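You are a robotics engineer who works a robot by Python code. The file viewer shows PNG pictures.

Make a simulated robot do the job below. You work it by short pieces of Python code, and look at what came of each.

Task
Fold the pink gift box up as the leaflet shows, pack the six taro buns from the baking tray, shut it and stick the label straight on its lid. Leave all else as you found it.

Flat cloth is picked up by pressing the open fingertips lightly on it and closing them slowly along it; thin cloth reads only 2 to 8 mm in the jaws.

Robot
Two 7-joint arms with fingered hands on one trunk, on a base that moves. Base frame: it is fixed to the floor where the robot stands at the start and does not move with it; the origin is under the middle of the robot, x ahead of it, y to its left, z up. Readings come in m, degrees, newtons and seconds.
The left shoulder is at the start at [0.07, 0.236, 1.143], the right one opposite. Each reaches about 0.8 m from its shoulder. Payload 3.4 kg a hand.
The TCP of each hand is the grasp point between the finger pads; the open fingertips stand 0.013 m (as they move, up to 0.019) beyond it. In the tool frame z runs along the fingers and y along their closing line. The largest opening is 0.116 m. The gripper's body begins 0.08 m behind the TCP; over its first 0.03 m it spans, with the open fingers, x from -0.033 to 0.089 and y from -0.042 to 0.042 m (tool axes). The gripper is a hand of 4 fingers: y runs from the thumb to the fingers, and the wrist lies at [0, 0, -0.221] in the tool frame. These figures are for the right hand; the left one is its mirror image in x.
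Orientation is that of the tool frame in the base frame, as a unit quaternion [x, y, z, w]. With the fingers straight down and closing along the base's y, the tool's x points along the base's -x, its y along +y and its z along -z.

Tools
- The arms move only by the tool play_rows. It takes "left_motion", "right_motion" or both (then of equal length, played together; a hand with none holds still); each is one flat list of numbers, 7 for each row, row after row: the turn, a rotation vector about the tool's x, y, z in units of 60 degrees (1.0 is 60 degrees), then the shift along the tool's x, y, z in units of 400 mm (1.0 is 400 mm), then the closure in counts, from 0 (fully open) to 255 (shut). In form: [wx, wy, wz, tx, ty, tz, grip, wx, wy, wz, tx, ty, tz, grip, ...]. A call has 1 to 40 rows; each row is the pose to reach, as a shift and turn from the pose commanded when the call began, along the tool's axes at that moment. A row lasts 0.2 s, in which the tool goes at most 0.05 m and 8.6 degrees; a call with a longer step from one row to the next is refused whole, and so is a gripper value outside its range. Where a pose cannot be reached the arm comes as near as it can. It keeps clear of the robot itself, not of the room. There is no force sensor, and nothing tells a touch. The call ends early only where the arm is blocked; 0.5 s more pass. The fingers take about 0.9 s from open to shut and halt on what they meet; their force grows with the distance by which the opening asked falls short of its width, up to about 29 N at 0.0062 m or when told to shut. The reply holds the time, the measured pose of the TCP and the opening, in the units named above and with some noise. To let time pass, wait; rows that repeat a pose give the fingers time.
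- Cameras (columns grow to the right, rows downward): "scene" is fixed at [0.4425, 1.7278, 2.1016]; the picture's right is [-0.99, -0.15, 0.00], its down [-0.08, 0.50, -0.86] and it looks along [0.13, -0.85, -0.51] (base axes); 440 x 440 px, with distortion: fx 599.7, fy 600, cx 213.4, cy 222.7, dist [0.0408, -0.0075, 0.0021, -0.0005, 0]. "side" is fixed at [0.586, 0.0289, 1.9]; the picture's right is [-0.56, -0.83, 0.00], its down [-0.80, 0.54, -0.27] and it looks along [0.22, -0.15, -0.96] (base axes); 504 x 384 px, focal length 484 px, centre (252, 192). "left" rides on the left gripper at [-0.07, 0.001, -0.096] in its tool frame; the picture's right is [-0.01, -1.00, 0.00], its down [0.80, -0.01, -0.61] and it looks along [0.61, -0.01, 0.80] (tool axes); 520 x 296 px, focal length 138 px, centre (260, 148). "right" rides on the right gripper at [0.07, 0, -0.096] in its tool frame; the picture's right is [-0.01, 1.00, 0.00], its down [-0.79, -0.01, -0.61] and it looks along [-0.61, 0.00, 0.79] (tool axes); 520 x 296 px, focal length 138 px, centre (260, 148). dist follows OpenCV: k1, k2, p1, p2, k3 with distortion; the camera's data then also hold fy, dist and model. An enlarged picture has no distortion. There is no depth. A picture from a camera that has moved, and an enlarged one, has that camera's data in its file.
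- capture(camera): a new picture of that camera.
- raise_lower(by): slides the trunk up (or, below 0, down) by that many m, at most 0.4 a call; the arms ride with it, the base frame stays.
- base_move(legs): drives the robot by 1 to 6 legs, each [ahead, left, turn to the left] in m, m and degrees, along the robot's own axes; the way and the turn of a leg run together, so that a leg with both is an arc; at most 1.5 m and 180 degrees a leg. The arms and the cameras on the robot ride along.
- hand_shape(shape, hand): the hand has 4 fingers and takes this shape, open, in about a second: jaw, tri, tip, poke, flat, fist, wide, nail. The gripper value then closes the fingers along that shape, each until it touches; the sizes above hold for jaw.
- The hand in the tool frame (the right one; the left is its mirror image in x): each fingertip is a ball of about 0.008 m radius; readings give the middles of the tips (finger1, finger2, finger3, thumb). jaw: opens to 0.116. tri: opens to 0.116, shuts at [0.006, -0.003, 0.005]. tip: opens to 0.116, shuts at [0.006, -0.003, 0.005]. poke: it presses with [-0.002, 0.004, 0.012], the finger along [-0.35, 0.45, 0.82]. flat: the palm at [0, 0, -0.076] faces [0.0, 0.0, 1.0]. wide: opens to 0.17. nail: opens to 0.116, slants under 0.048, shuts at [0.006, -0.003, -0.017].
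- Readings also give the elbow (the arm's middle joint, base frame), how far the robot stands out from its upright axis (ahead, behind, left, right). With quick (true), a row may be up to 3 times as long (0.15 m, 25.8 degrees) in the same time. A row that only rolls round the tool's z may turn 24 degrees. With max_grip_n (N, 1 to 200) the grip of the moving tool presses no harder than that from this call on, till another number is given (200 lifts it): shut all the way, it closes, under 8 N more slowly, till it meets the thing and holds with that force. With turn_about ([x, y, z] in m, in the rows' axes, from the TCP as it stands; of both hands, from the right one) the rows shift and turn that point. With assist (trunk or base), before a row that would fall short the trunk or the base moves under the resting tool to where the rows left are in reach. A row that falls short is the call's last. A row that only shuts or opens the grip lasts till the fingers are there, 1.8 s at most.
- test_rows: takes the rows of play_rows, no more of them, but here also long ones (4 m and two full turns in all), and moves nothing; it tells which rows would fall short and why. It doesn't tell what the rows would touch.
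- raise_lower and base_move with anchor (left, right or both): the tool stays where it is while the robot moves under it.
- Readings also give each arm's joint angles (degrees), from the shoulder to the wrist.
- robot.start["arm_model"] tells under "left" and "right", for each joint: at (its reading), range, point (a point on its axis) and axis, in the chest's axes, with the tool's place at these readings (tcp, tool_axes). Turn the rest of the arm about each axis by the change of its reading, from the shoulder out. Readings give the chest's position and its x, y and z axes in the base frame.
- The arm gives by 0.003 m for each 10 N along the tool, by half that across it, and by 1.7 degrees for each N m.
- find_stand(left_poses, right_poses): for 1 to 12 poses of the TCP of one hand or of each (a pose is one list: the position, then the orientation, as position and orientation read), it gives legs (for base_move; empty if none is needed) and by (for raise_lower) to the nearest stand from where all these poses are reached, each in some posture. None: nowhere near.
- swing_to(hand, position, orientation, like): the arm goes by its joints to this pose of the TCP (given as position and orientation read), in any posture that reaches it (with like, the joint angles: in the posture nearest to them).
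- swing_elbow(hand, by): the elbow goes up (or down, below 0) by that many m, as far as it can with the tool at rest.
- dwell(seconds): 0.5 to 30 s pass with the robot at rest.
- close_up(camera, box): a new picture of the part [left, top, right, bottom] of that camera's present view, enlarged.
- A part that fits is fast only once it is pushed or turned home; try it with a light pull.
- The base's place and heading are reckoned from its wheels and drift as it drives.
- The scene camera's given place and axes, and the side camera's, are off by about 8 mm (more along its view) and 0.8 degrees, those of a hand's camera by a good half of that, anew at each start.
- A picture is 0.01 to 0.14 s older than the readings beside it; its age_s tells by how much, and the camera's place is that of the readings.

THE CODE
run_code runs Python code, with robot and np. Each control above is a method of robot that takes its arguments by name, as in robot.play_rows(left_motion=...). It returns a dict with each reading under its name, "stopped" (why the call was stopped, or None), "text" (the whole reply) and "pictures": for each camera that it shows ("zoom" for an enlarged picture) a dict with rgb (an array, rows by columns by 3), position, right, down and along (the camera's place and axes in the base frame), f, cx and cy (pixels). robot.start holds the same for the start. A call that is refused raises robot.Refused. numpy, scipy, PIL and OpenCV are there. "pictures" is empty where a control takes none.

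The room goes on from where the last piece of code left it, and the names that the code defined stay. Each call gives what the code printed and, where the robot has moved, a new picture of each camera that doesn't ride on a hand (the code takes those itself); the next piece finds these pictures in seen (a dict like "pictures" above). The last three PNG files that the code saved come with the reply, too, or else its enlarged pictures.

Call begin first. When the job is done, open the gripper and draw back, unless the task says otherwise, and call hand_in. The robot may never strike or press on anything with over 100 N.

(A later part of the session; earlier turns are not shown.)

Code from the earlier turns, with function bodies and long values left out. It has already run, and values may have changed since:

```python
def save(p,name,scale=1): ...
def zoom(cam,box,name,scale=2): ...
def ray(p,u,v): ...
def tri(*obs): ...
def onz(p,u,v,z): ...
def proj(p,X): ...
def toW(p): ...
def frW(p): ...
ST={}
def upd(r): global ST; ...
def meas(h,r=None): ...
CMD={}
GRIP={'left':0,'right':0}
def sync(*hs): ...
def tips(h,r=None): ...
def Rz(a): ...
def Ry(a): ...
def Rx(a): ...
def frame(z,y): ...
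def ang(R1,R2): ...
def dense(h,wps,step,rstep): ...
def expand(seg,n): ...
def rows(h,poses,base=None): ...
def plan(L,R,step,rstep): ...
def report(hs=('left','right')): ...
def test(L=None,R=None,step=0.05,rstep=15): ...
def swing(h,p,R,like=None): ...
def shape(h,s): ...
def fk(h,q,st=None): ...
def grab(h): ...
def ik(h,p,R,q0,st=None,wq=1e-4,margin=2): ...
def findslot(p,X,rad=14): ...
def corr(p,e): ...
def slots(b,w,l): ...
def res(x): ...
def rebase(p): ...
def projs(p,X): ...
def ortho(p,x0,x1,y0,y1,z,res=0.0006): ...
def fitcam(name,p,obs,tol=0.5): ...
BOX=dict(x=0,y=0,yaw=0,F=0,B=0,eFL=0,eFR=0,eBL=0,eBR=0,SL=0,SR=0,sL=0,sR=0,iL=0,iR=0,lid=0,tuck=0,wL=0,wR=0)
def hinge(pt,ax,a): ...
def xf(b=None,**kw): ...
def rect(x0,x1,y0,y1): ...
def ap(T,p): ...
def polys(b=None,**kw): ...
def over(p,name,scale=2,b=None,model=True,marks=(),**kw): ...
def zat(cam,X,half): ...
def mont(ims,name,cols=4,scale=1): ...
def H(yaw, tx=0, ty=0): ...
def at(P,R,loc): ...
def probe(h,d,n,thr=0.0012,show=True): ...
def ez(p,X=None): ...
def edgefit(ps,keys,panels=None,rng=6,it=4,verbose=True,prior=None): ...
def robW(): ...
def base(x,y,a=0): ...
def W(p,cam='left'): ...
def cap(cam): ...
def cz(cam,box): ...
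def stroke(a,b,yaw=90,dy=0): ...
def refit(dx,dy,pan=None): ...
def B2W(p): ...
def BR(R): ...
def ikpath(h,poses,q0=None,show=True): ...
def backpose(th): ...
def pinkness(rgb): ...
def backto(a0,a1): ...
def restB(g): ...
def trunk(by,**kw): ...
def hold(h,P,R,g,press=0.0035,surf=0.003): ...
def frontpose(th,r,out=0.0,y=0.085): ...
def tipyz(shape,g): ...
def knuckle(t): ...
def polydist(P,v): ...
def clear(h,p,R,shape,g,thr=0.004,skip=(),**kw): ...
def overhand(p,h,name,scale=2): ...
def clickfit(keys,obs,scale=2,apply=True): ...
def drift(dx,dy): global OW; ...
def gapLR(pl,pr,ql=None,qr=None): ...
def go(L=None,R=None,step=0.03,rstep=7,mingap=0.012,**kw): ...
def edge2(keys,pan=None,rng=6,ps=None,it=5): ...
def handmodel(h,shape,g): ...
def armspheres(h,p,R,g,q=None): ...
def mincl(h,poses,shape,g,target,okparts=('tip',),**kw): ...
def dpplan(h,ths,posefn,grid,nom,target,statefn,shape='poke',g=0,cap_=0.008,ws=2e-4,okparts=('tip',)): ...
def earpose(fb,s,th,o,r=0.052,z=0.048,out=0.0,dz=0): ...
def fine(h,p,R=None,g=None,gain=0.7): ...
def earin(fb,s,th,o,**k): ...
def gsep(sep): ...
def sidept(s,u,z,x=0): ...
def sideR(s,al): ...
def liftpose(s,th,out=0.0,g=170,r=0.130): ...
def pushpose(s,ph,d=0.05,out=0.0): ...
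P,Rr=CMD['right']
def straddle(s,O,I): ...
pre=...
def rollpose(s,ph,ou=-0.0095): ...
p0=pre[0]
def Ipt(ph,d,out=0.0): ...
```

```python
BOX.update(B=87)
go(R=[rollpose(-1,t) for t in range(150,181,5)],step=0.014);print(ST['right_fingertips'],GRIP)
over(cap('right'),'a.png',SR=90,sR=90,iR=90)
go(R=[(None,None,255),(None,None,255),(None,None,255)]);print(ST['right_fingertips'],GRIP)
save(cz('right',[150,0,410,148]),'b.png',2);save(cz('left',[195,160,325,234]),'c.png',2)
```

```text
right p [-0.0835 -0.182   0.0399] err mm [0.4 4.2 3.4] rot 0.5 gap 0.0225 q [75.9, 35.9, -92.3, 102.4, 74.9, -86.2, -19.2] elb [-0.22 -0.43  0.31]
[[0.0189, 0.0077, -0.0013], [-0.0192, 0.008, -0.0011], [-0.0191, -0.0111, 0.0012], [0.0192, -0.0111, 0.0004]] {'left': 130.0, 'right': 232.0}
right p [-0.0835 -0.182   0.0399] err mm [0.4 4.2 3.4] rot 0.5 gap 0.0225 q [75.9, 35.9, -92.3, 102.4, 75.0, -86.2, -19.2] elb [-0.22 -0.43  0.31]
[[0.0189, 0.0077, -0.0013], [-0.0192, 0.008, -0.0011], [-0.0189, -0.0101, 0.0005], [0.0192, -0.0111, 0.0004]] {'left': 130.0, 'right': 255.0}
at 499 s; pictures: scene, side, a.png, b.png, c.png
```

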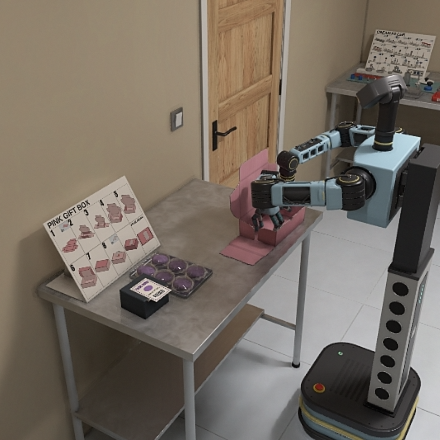

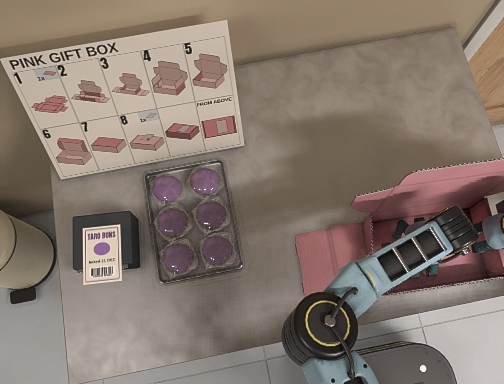

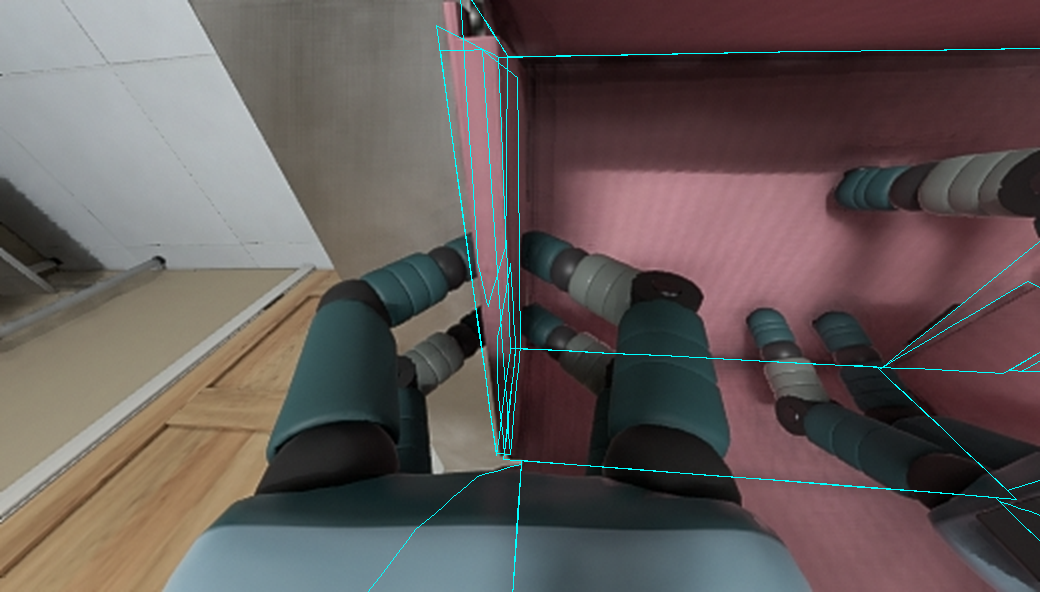

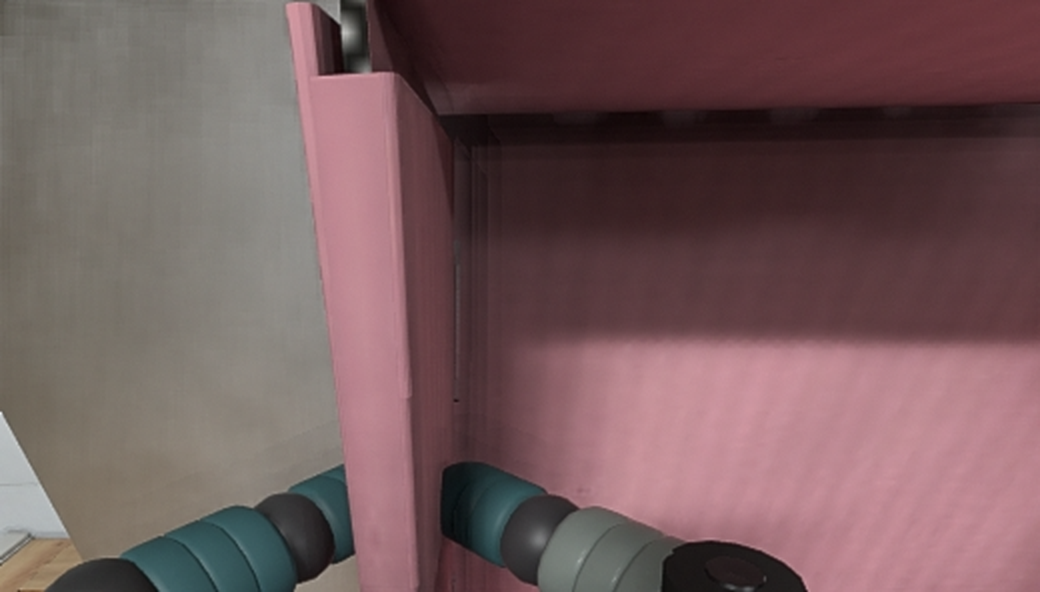

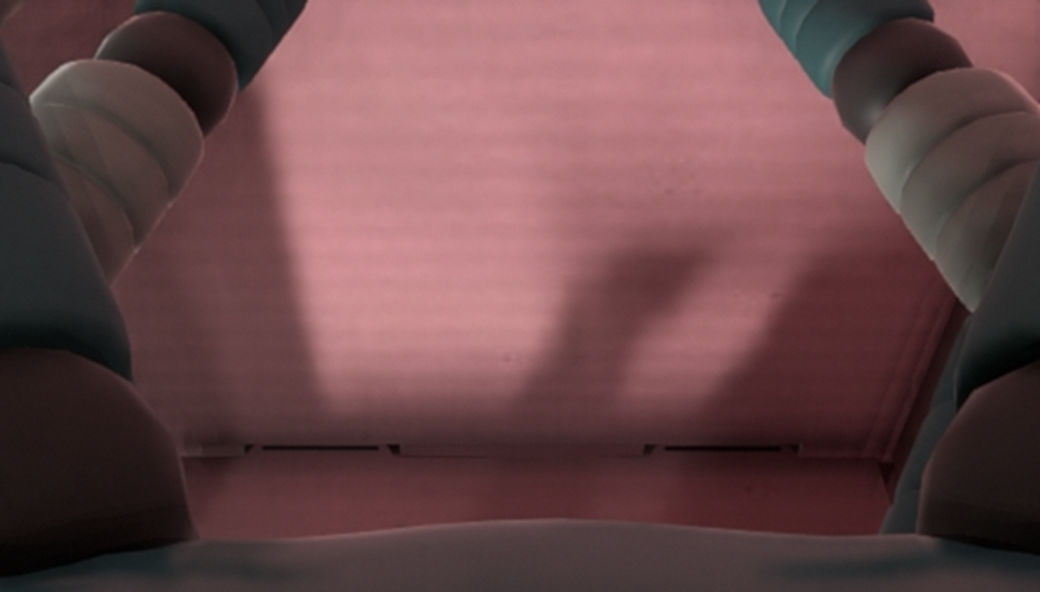

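```python
go(R=[(CMD['right'][0]+[0,0.002,0],None,215),(None,None,200),(None,None,185),(None,None,170),(None,None,150)])
save(cz('left',[195,160,325,234]),'a.png',2);save(cz('right',[150,0,410,148]),'b.png',2)
```

```text
right p [-0.0849 -0.1824  0.0357] err mm [-1.   1.8 -0.8] rot 0.4 gap 0.0473 q [75.6, 35.7, -92.6, 102.1, 74.7, -86.0, -19.2] elb [-0.22 -0.43  0.31]
at 501 s; pictures: scene, side, a.png, b.png
```

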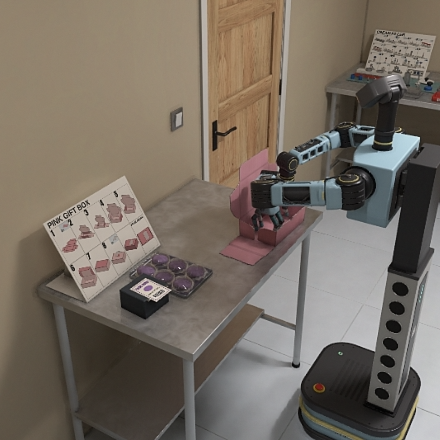

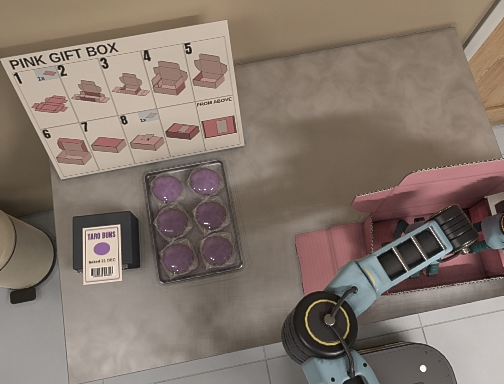

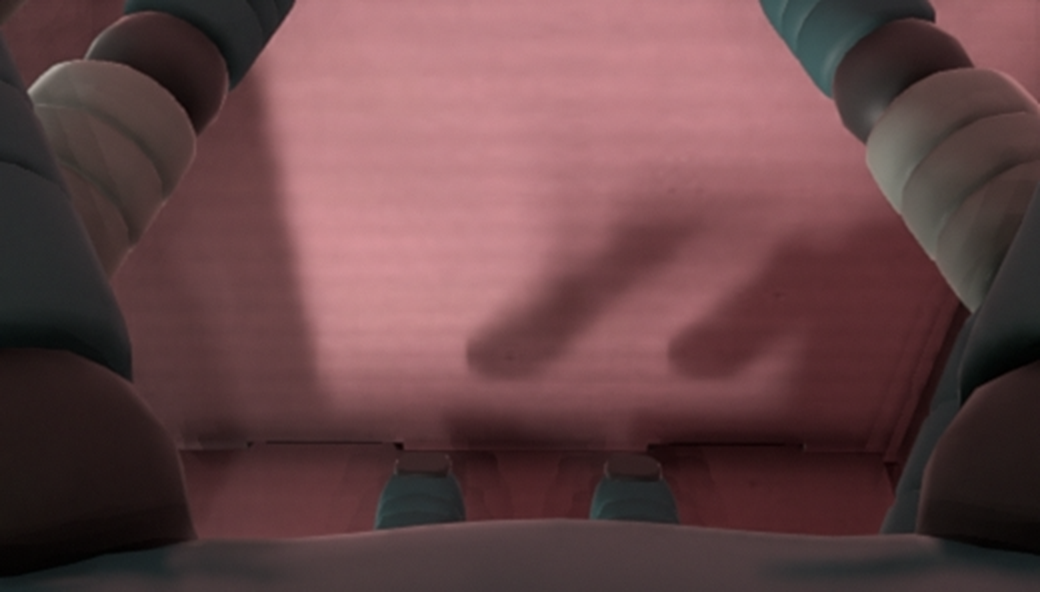

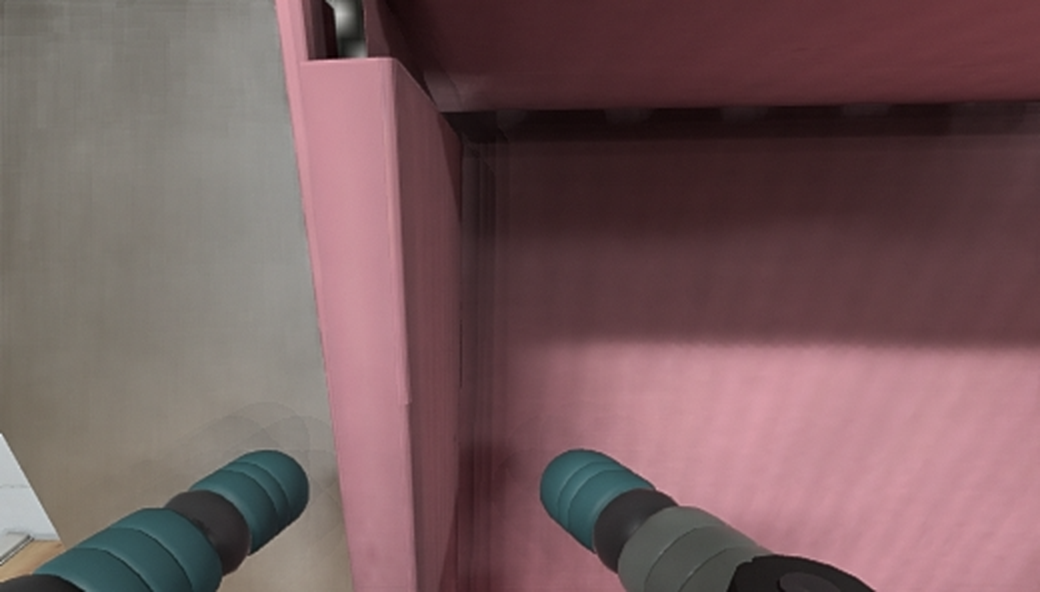

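```python
BOX.update(SR=90,sR=90,iR=90)
go(R=[(CMD['right'][0]+[0,0,0.07],None),([-0.14,-0.38,0.14],H(45))],step=0.025,quiet=True)
go(L=[(CMD['left'][0]+[0,0,0.015],None),(CMD['left'][0]+[-0.01,0,0.11],None),([-0.14,0.36,0.15],H(130,0,-20),170)],step=0.025,quiet=True)
a=cz('side',[290,170,504,333]);ps=edge2(['x','y','yaw','B','F'],rng=5,pan=['iL','SL','lid','tuck','wL','wR','F']);over(a,'a.png');over(ps[0],'b.png')
def liftpose(s,th,out=0.0,g=170,r=0.130):
    t=np.radians(th);al=np.interp(th,[0,40,90,120],[62,58,42,30]);R=sideR(s,al)
    u=-r*np.cos(t)-(0.0098+out)*np.sin(t);z=0.0015+r*np.sin(t)-(0.0098+out)*np.cos(t)
    return at(sidept(s,u,z),R,[0,-0.0273,0.0045]),R
print(clear('left',*liftpose(1,9),'jaw',170,SL=9,thr=0.01))
ikpath('left',[liftpose(1,t) for t in (9,45,90)]+[rollpose(1,t)[:2] for t in (5,60,120,180)]);
```

```text
{'x': -0.0787, 'y': -0.0664, 'yaw': -3.0067, 'B': 87.2549, 'F': 87.9877} n [136, 235] med 0.44
{'iL:mid-': -0.9, 'iL:tip-': -1.0, 'table:mid-': 4.7, 'table:tip-': 5.2}
[ 59.  60. -87.  72. -30.  70.  69.] 0.0 0.0 elb [-0.32  0.4   0.29]
[ 68.  67. -87.  90. -39.  64.  87.] 0.0 0.0 elb [-0.34  0.41  0.32]
[ 83.  58. -91. 105. -60.  58. 121.] 0.0 0.0 elb [-0.29  0.39  0.35]
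[ 53.  58. -77.  85. -28.  62.  76.] 0.0 0.0 elb [-0.32  0.39  0.28]
[ 69.  56. -87.  99. -58.  52. 109.] 0.0 0.0 elb [-0.3   0.39  0.31]
[  84.   38. -100.  101.  -92.   69.  149.] 0.0 0.0 elb [-0.23  0.32  0.34]
[  86.   31. -106.   97.  -98.   77.  155.] 0.0 0.0 elb [-0.21  0.29  0.35]
at 509 s; pictures: scene, side, a.png, b.png
```

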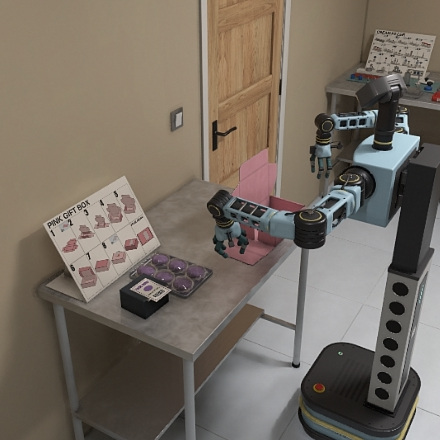

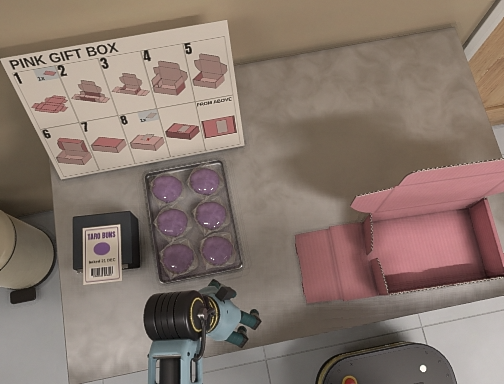

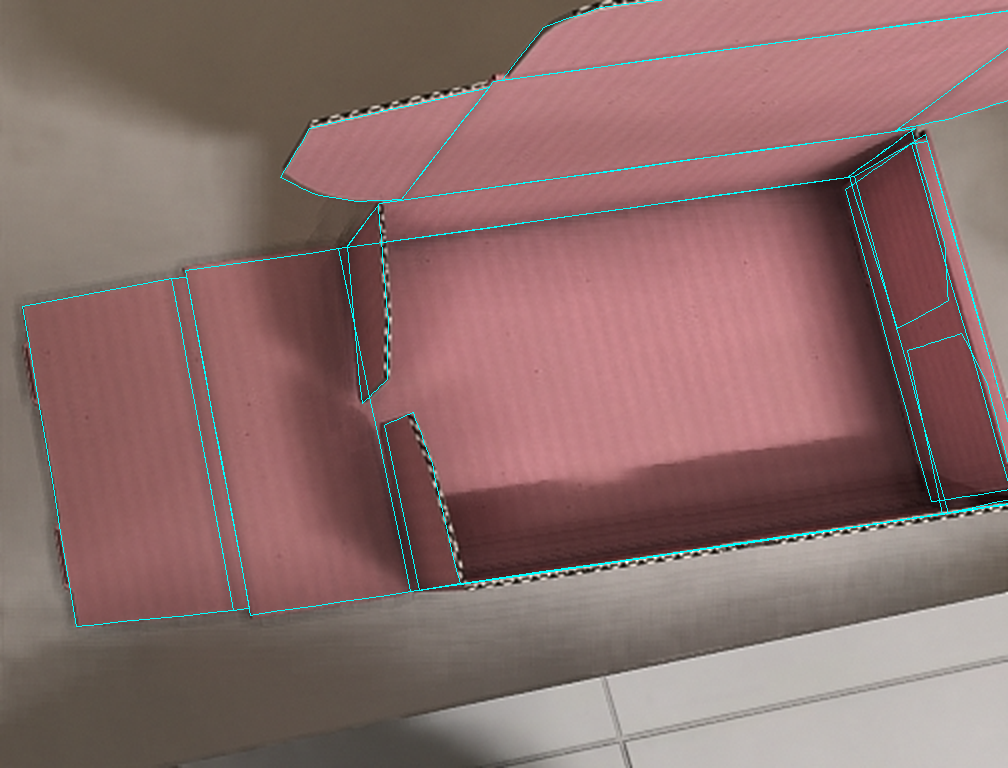

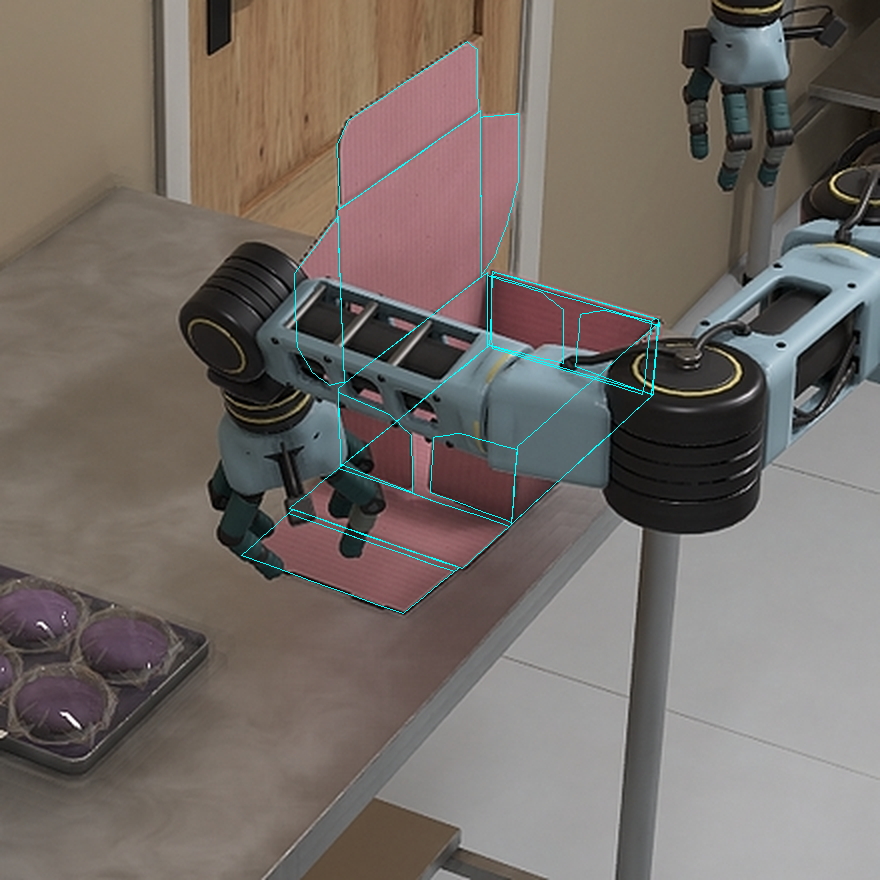

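```python
Rp=BR(H(90));Pp=B2W([-0.0795,0.03,0.042])
go(R=[(Pp+[0.03,-0.1,0.09],Rp,170),(Pp+[0,0,0.075],Rp)],quiet=True);fine('right',Pp+[0,0,0.055],Rp)
go(R=[(Pp,Rp)],step=0.015,quiet=True)
go(R=[(None,None,225),(None,None,255)])
def tiltpose(a):
    T=xf()['bot']@hinge((0,-0.123),(1,0,0),a)@np.linalg.inv(xf()['bot']);return ap(T,Pp),T[:3,:3]@Rp
go(R=[tiltpose(a) for a in (1,2,3,4,5,5.5)],step=0.01)
P,Rr=liftpose(1,9)
go(L=[(P+[0,0.05,0.08],Rr)],quiet=True);fine('left',P+[0,0.042,0.02],Rr);go(L=[(P+[0,0.042,0],Rr)],step=0.01);print(tips('left'))
over(cap('left'),'a.png');over(cz('scene',[200,190,300,290]),'b.png')
```

```text
right p [-0.1596 -0.0304  0.0414] err mm [-3.1  1.8 -0.6] rot 0.3 gap 0.0004 q [76.4, 13.8, -95.6, 101.8, 75.0, -83.9, -87.4] elb [-0.19 -0.33  0.3 ]
right p [-0.159  -0.0373  0.0552] err mm [-2.3 -0.4 -1.3] rot 0.4 gap 0.0009 q [76.3, 19.6, -93.2, 107.3, 75.1, -80.8, -88.3] elb [-0.19 -0.36  0.3 ]
left p [-0.0646  0.2191  0.0393] err mm [1.3 1.7 1. ] rot 0.4 gap 0.0382 q [63.1, 61.3, -93.8, 65.2, -25.3, 75.1, 63.3] elb [-0.32  0.4   0.3 ]
[[-0.0843  0.2024  0.0615]
 [-0.0469  0.2009  0.0606]
 [-0.0452  0.2269  0.0131]
 [-0.0814  0.2287  0.0133]]
at 526 s; pictures: scene, side, a.png, b.png
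```

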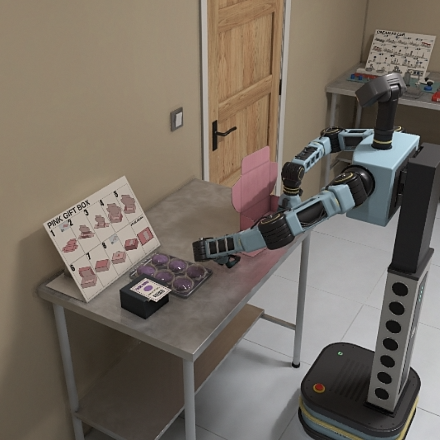

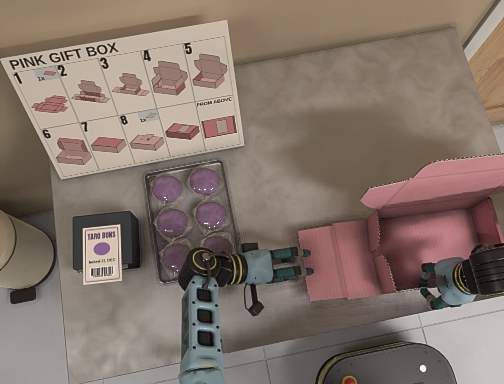

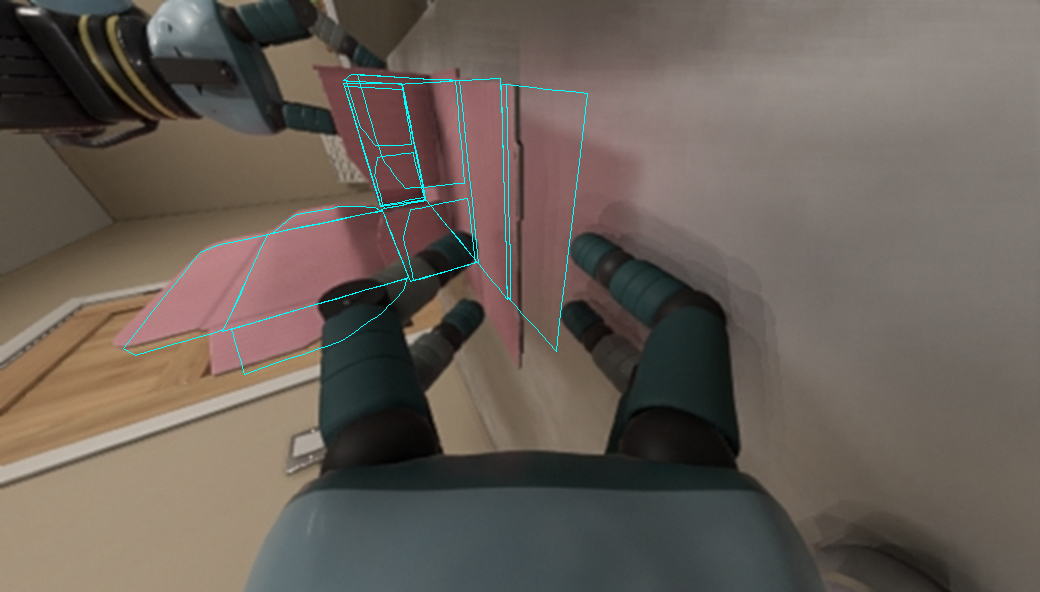

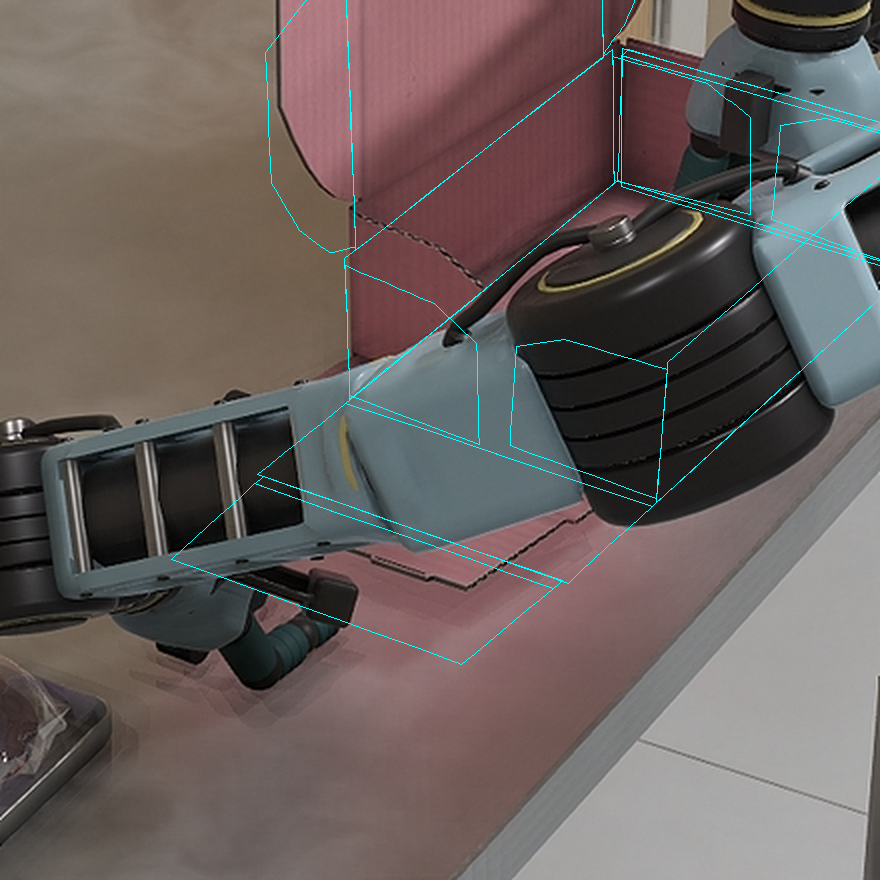

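```python
go(L=[(P+[0,-0.003,0],Rr)],step=0.012,quiet=True)
go(R=[tiltpose(a) for a in (4.5,3,1.5,0)],step=0.01)
go(R=[(None,None,170),(None,None,170),(Pp+[0,0,0.075],Rp),(B2W([-0.003,-0.04,0.12]),Rp,130)],quiet=True)
hold('right',B2W([-0.003,-0.04,0]),Rp,130,press=0.007)
ps=edge2(['x','y','yaw'],rng=5,pan=['lid','tuck','wL','F','SL']);over(ps[1],'a.png',SL=9);over(cap('left'),'b.png',SL=9)
```

```text
right p [-0.1579 -0.0304  0.0412] err mm [-1.4  1.8 -0.8] rot 0.5 gap 0.0008 q [75.8, 14.1, -95.7, 101.6, 74.5, -83.5, -87.5] elb [-0.19 -0.34  0.3 ]
right p [-0.0828 -0.1062  0.0156] err mm [ 0.9 -0.   5.5] rot 0.2 gap 0.0563 q [73.3, 23.8, -94.0, 93.4, 73.8, -80.3, -105.2] elb [-0.2  -0.38  0.29]
[0.012  0.0113 0.0121 0.0116]
{'x': -0.0775, 'y': -0.0669, 'yaw': -3.1078} n [96, 186] med 0.39
at 536 s; pictures: scene, side, a.png, b.png
```

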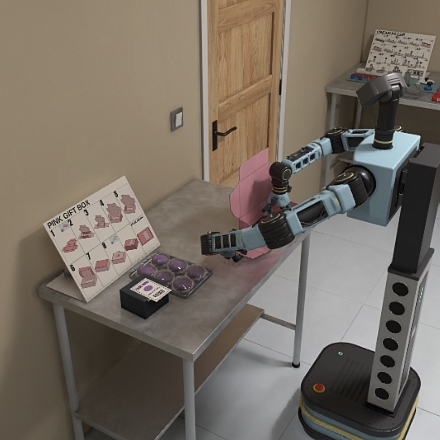

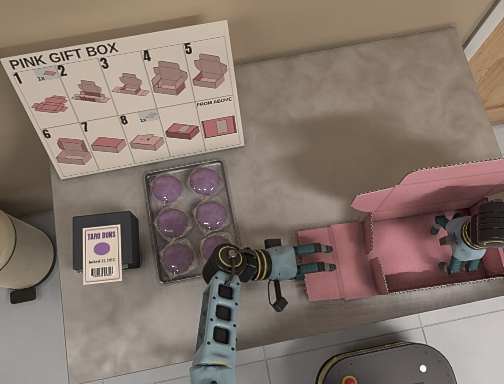

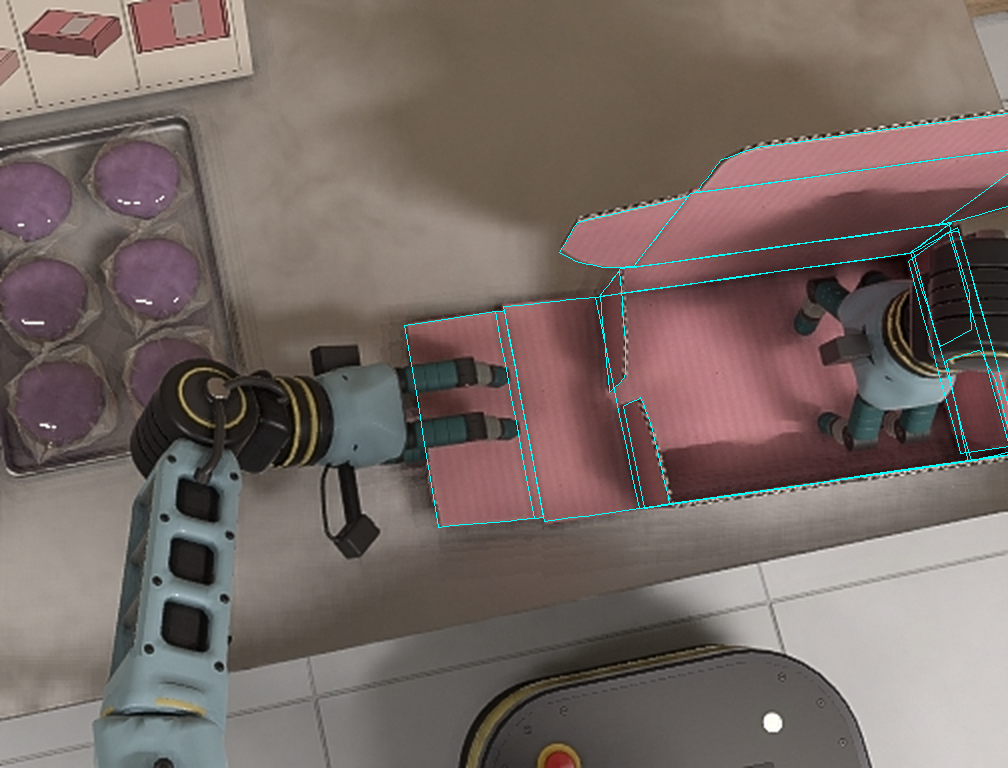

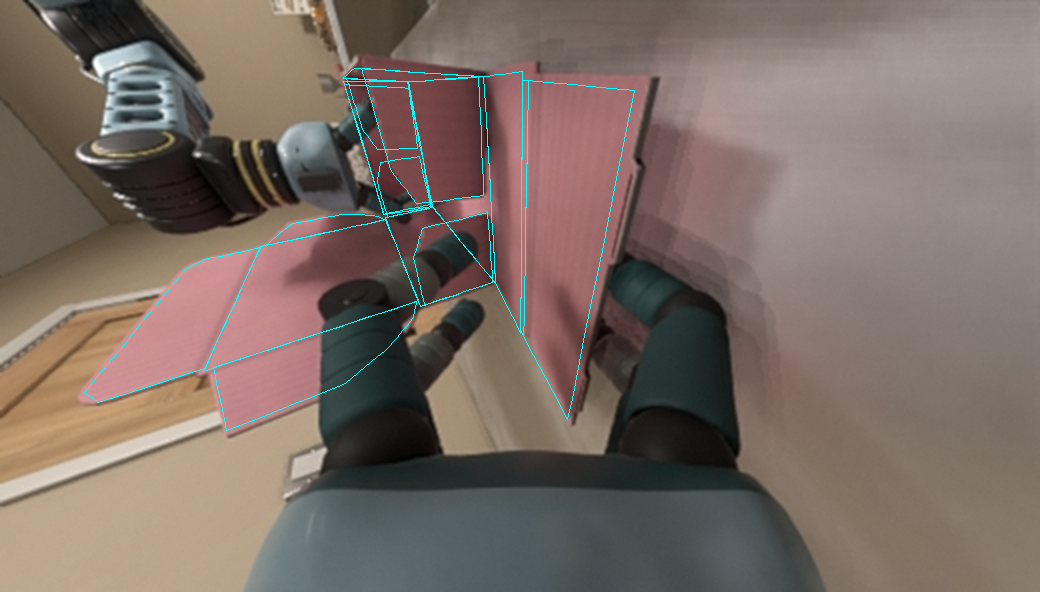

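```python
go(L=[liftpose(1,t) for t in range(10,91,5)],step=0.015)
over(cap('left'),'a.png',SL=85,sL=5,iL=5)
go(L=[liftpose(1,t,r=0.128) for t in (94,98,102)],step=0.012)
a=cap('left');over(a,'b.png',SL=90,sL=24,iL=6);over(cz('side',[330,190,450,282]),'c.png',SL=90,sL=24,iL=6)
```

```text
left p [-0.0734  0.0473  0.1525] err mm [-2.   0.3 -0.6] rot 0.4 gap 0.0394 q [88.4, 58.2, -98.2, 105.0, -57.1, 55.0, 119.6] elb [-0.29  0.39  0.37]
left p [-0.0732  0.0195  0.1481] err mm [-0.4  1.  -0.8] rot 0.4 gap 0.0405 q [91.2, 52.3, -100.3, 105.7, -63.3, 54.1, 128.8] elb [-0.27  0.37  0.37]
at 541 s; pictures: scene, side, a.png, b.png, c.png
```

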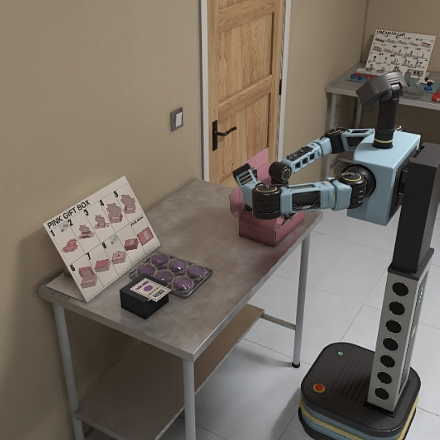

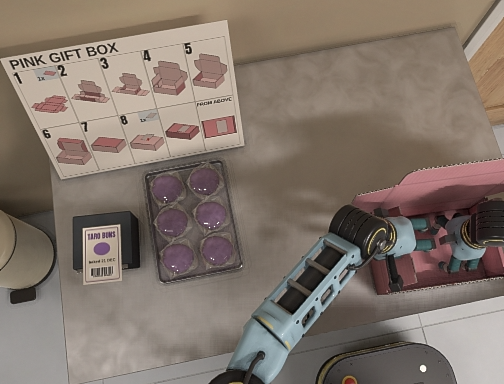

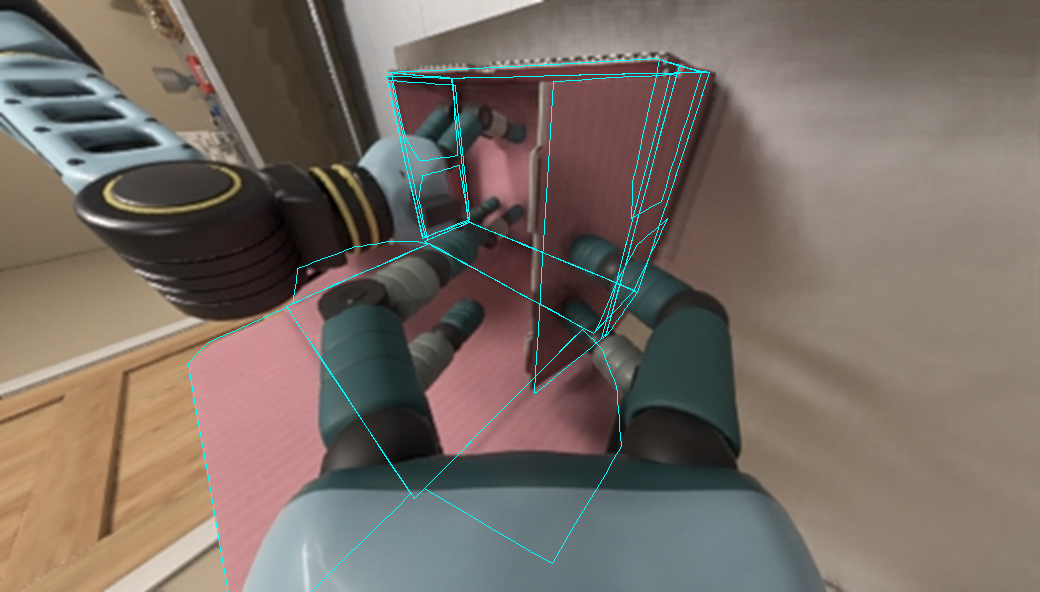

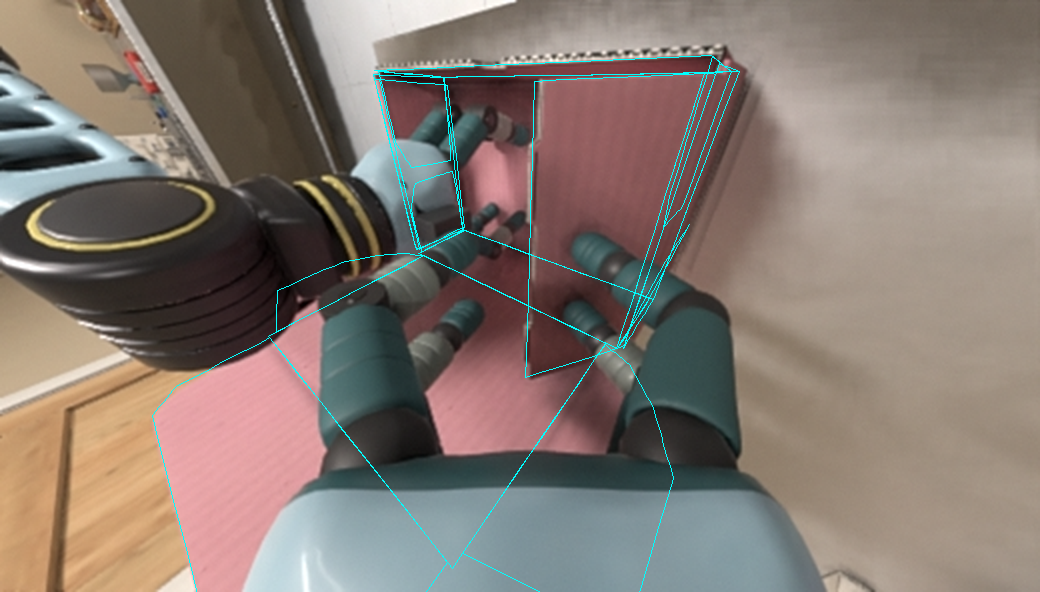

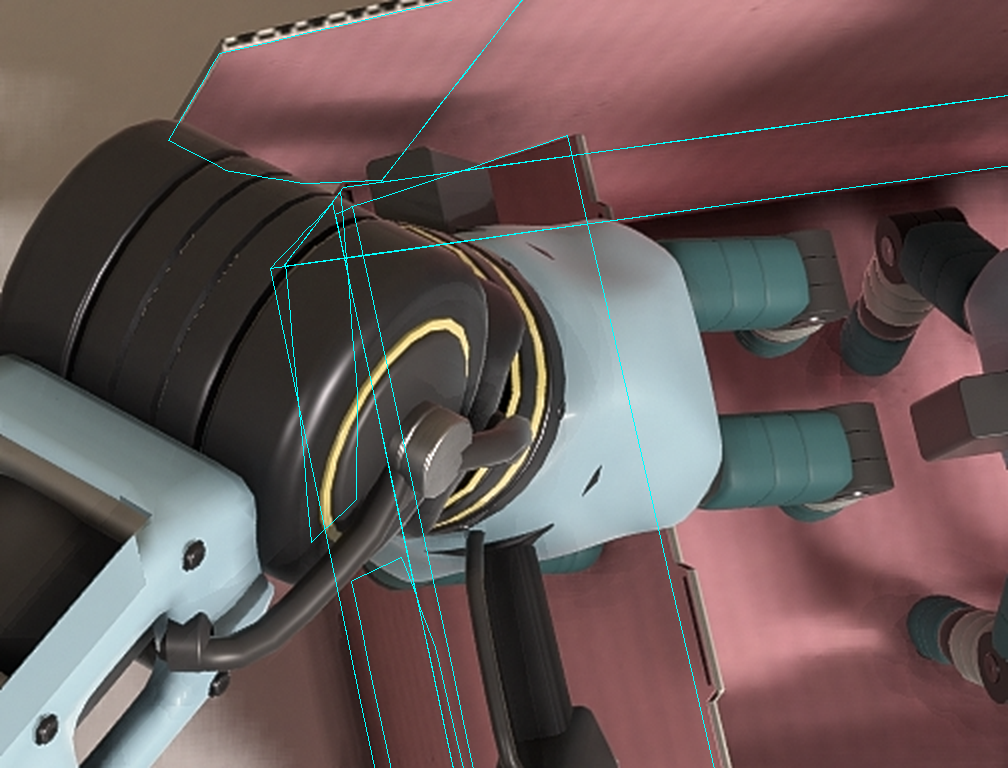

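```python
BOX['y']+=0.002;BOX['x']-=0.001
go(L=[liftpose(1,t,r=0.131) for t in range(96,47,-6)],step=0.015,quiet=True)
go(L=[(CMD['left'][0]+[0,0.04,0.03],None)],step=0.015,quiet=True)
BOX.update(SL=56,sL=12,iL=4);over(cap('left'),'a.png')
pre=[straddle(1,(-0.112,0.040),(-0.087,0.116)),straddle(1,(-0.092,0.040),(-0.067,0.116)),straddle(1,(-0.06,0.05),(-0.035,0.126))]
p0=pre[0];go(L=[(p0[0]+[0,0.035,0.04],p0[1],p0[2])],quiet=True);fine('left',p0[0]+[0,0.004,0.004],p0[1])
go(L=pre[1:]+[rollpose(1,t) for t in range(5,61,5)],step=0.014)
over(cap('left'),'b.png',SL=90,sL=50,iL=10)
go(L=[rollpose(1,t) for t in range(65,101,5)],step=0.014);print(ST['left_fingertips'])
over(cap('left'),'c.png',SL=90,sL=85,iL=15)
```

```text
left p [-0.0712  0.0448  0.0872] err mm [1.5 2.2 3.1] rot 0.3 gap 0.0654 q [81.2, 55.7, -104.1, 98.4, -47.8, 46.3, 102.5] elb [-0.28  0.39  0.34]
left p [-0.0728  0.0356  0.0662] err mm [0.3 1.7 0.5] rot 0.3 gap 0.0564 q [101.1, 40.5, -121.4, 102.8, -70.9, 48.4, 136.9] elb [-0.23  0.33  0.4 ]
[[-0.0194, 0.0341, 0.0043], [0.0194, 0.0353, 0.0039], [0.0191, -0.0376, 0.0042], [-0.019, -0.0363, 0.0045]]
at 555 s; pictures: scene, side, a.png, b.png, c.png
```

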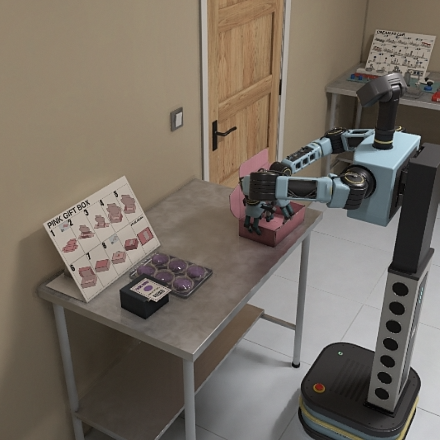

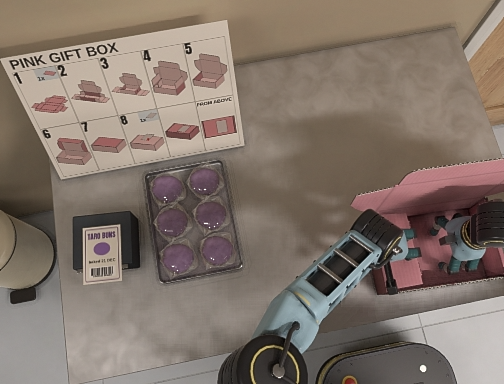

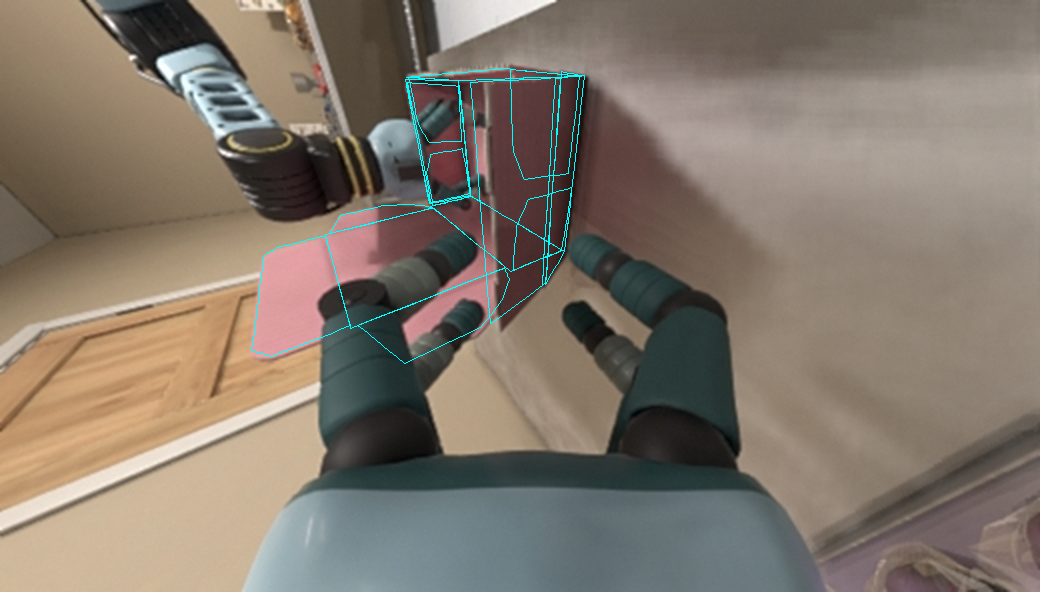

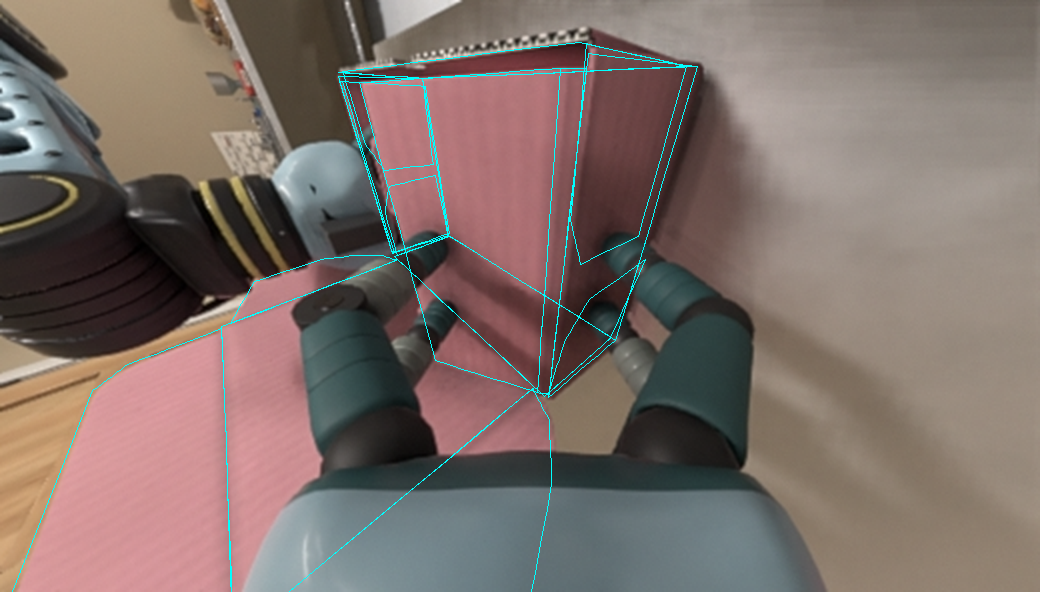

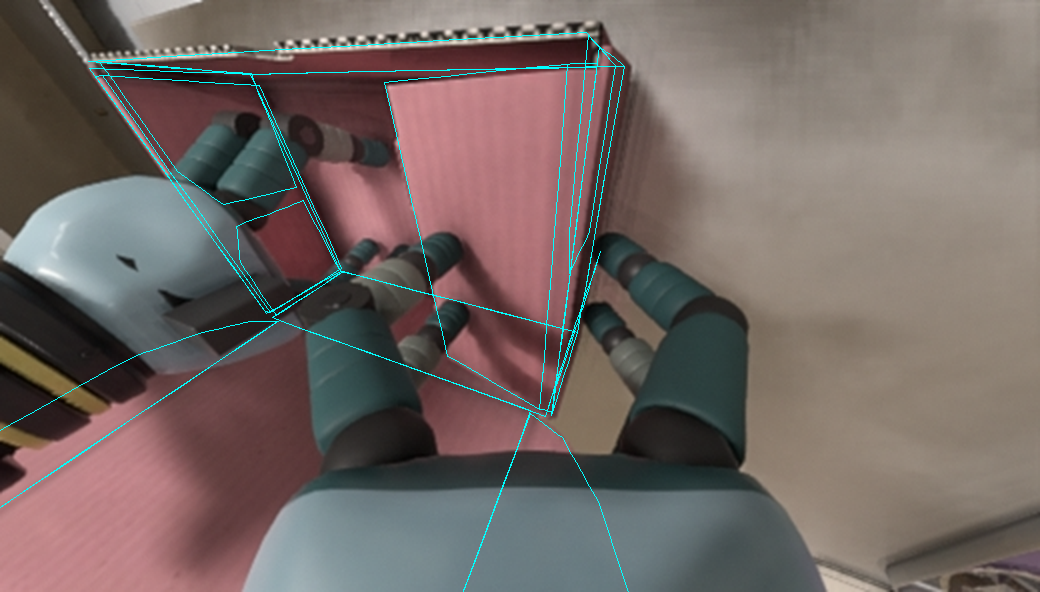

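```python
BOX['y']-=0.001
go(L=[rollpose(1,t) for t in range(105,151,5)],step=0.014);over(cap('left'),'a.png',SL=90,sL=90,iL=60)
go(L=[rollpose(1,t) for t in range(155,181,5)],step=0.014,mingap=0.008);print(ST['left_fingertips'],GRIP)
go(L=[(None,None,255),(None,None,255),(None,None,255)],mingap=0.008);print(ST['left_fingertips'],GRIP)
save(cz('right',[195,160,325,234]),'b.png',2)
go(L=[(None,None,215),(None,None,200),(None,None,185),(None,None,170),(None,None,150)],mingap=0.008)
save(cz('right',[195,160,325,234]),'c.png',2)
```

```text
left p [-0.0717  0.0437  0.0487] err mm [1.  2.8 5.2] rot 0.3 gap 0.0338 q [105.5, 22.4, -127.6, 97.7, -79.2, 60.1, 154.1] elb [-0.21  0.26  0.43]
left p [-0.0732  0.0477  0.0454] err mm [-1.1 -3.9  8.9] rot 0.1 gap 0.0275 q [105.4, 22.0, -128.3, 97.4, -79.8, 60.7, 154.3] elb [-0.2   0.26  0.42]
[[-0.0186, 0.0111, 0.0011], [0.0198, 0.0112, 0.0], [0.0191, -0.0179, 0.0035], [-0.019, -0.0185, 0.0021]] {'left': 232.0, 'right': 130.0}
left p [-0.0732  0.0478  0.0454] err mm [-1.1 -3.8  8.9] rot 0.1 gap 0.0275 q [105.4, 22.1, -128.3, 97.4, -79.8, 60.6, 154.3] elb [-0.2   0.26  0.42]
[[-0.0186, 0.0111, 0.0011], [0.0198, 0.0112, 0.0], [0.0191, -0.0179, 0.0035], [-0.019, -0.0185, 0.0021]] {'left': 255.0, 'right': 130.0}
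left p [-0.0727  0.0519  0.0383] err mm [-0.6  0.3  1.8] rot 0.2 gap 0.0476 q [104.9, 22.0, -128.9, 97.3, -80.4, 60.2, 154.4] elb [-0.2   0.26  0.42]
at 565 s; pictures: scene, side, a.png, b.png, c.png
```

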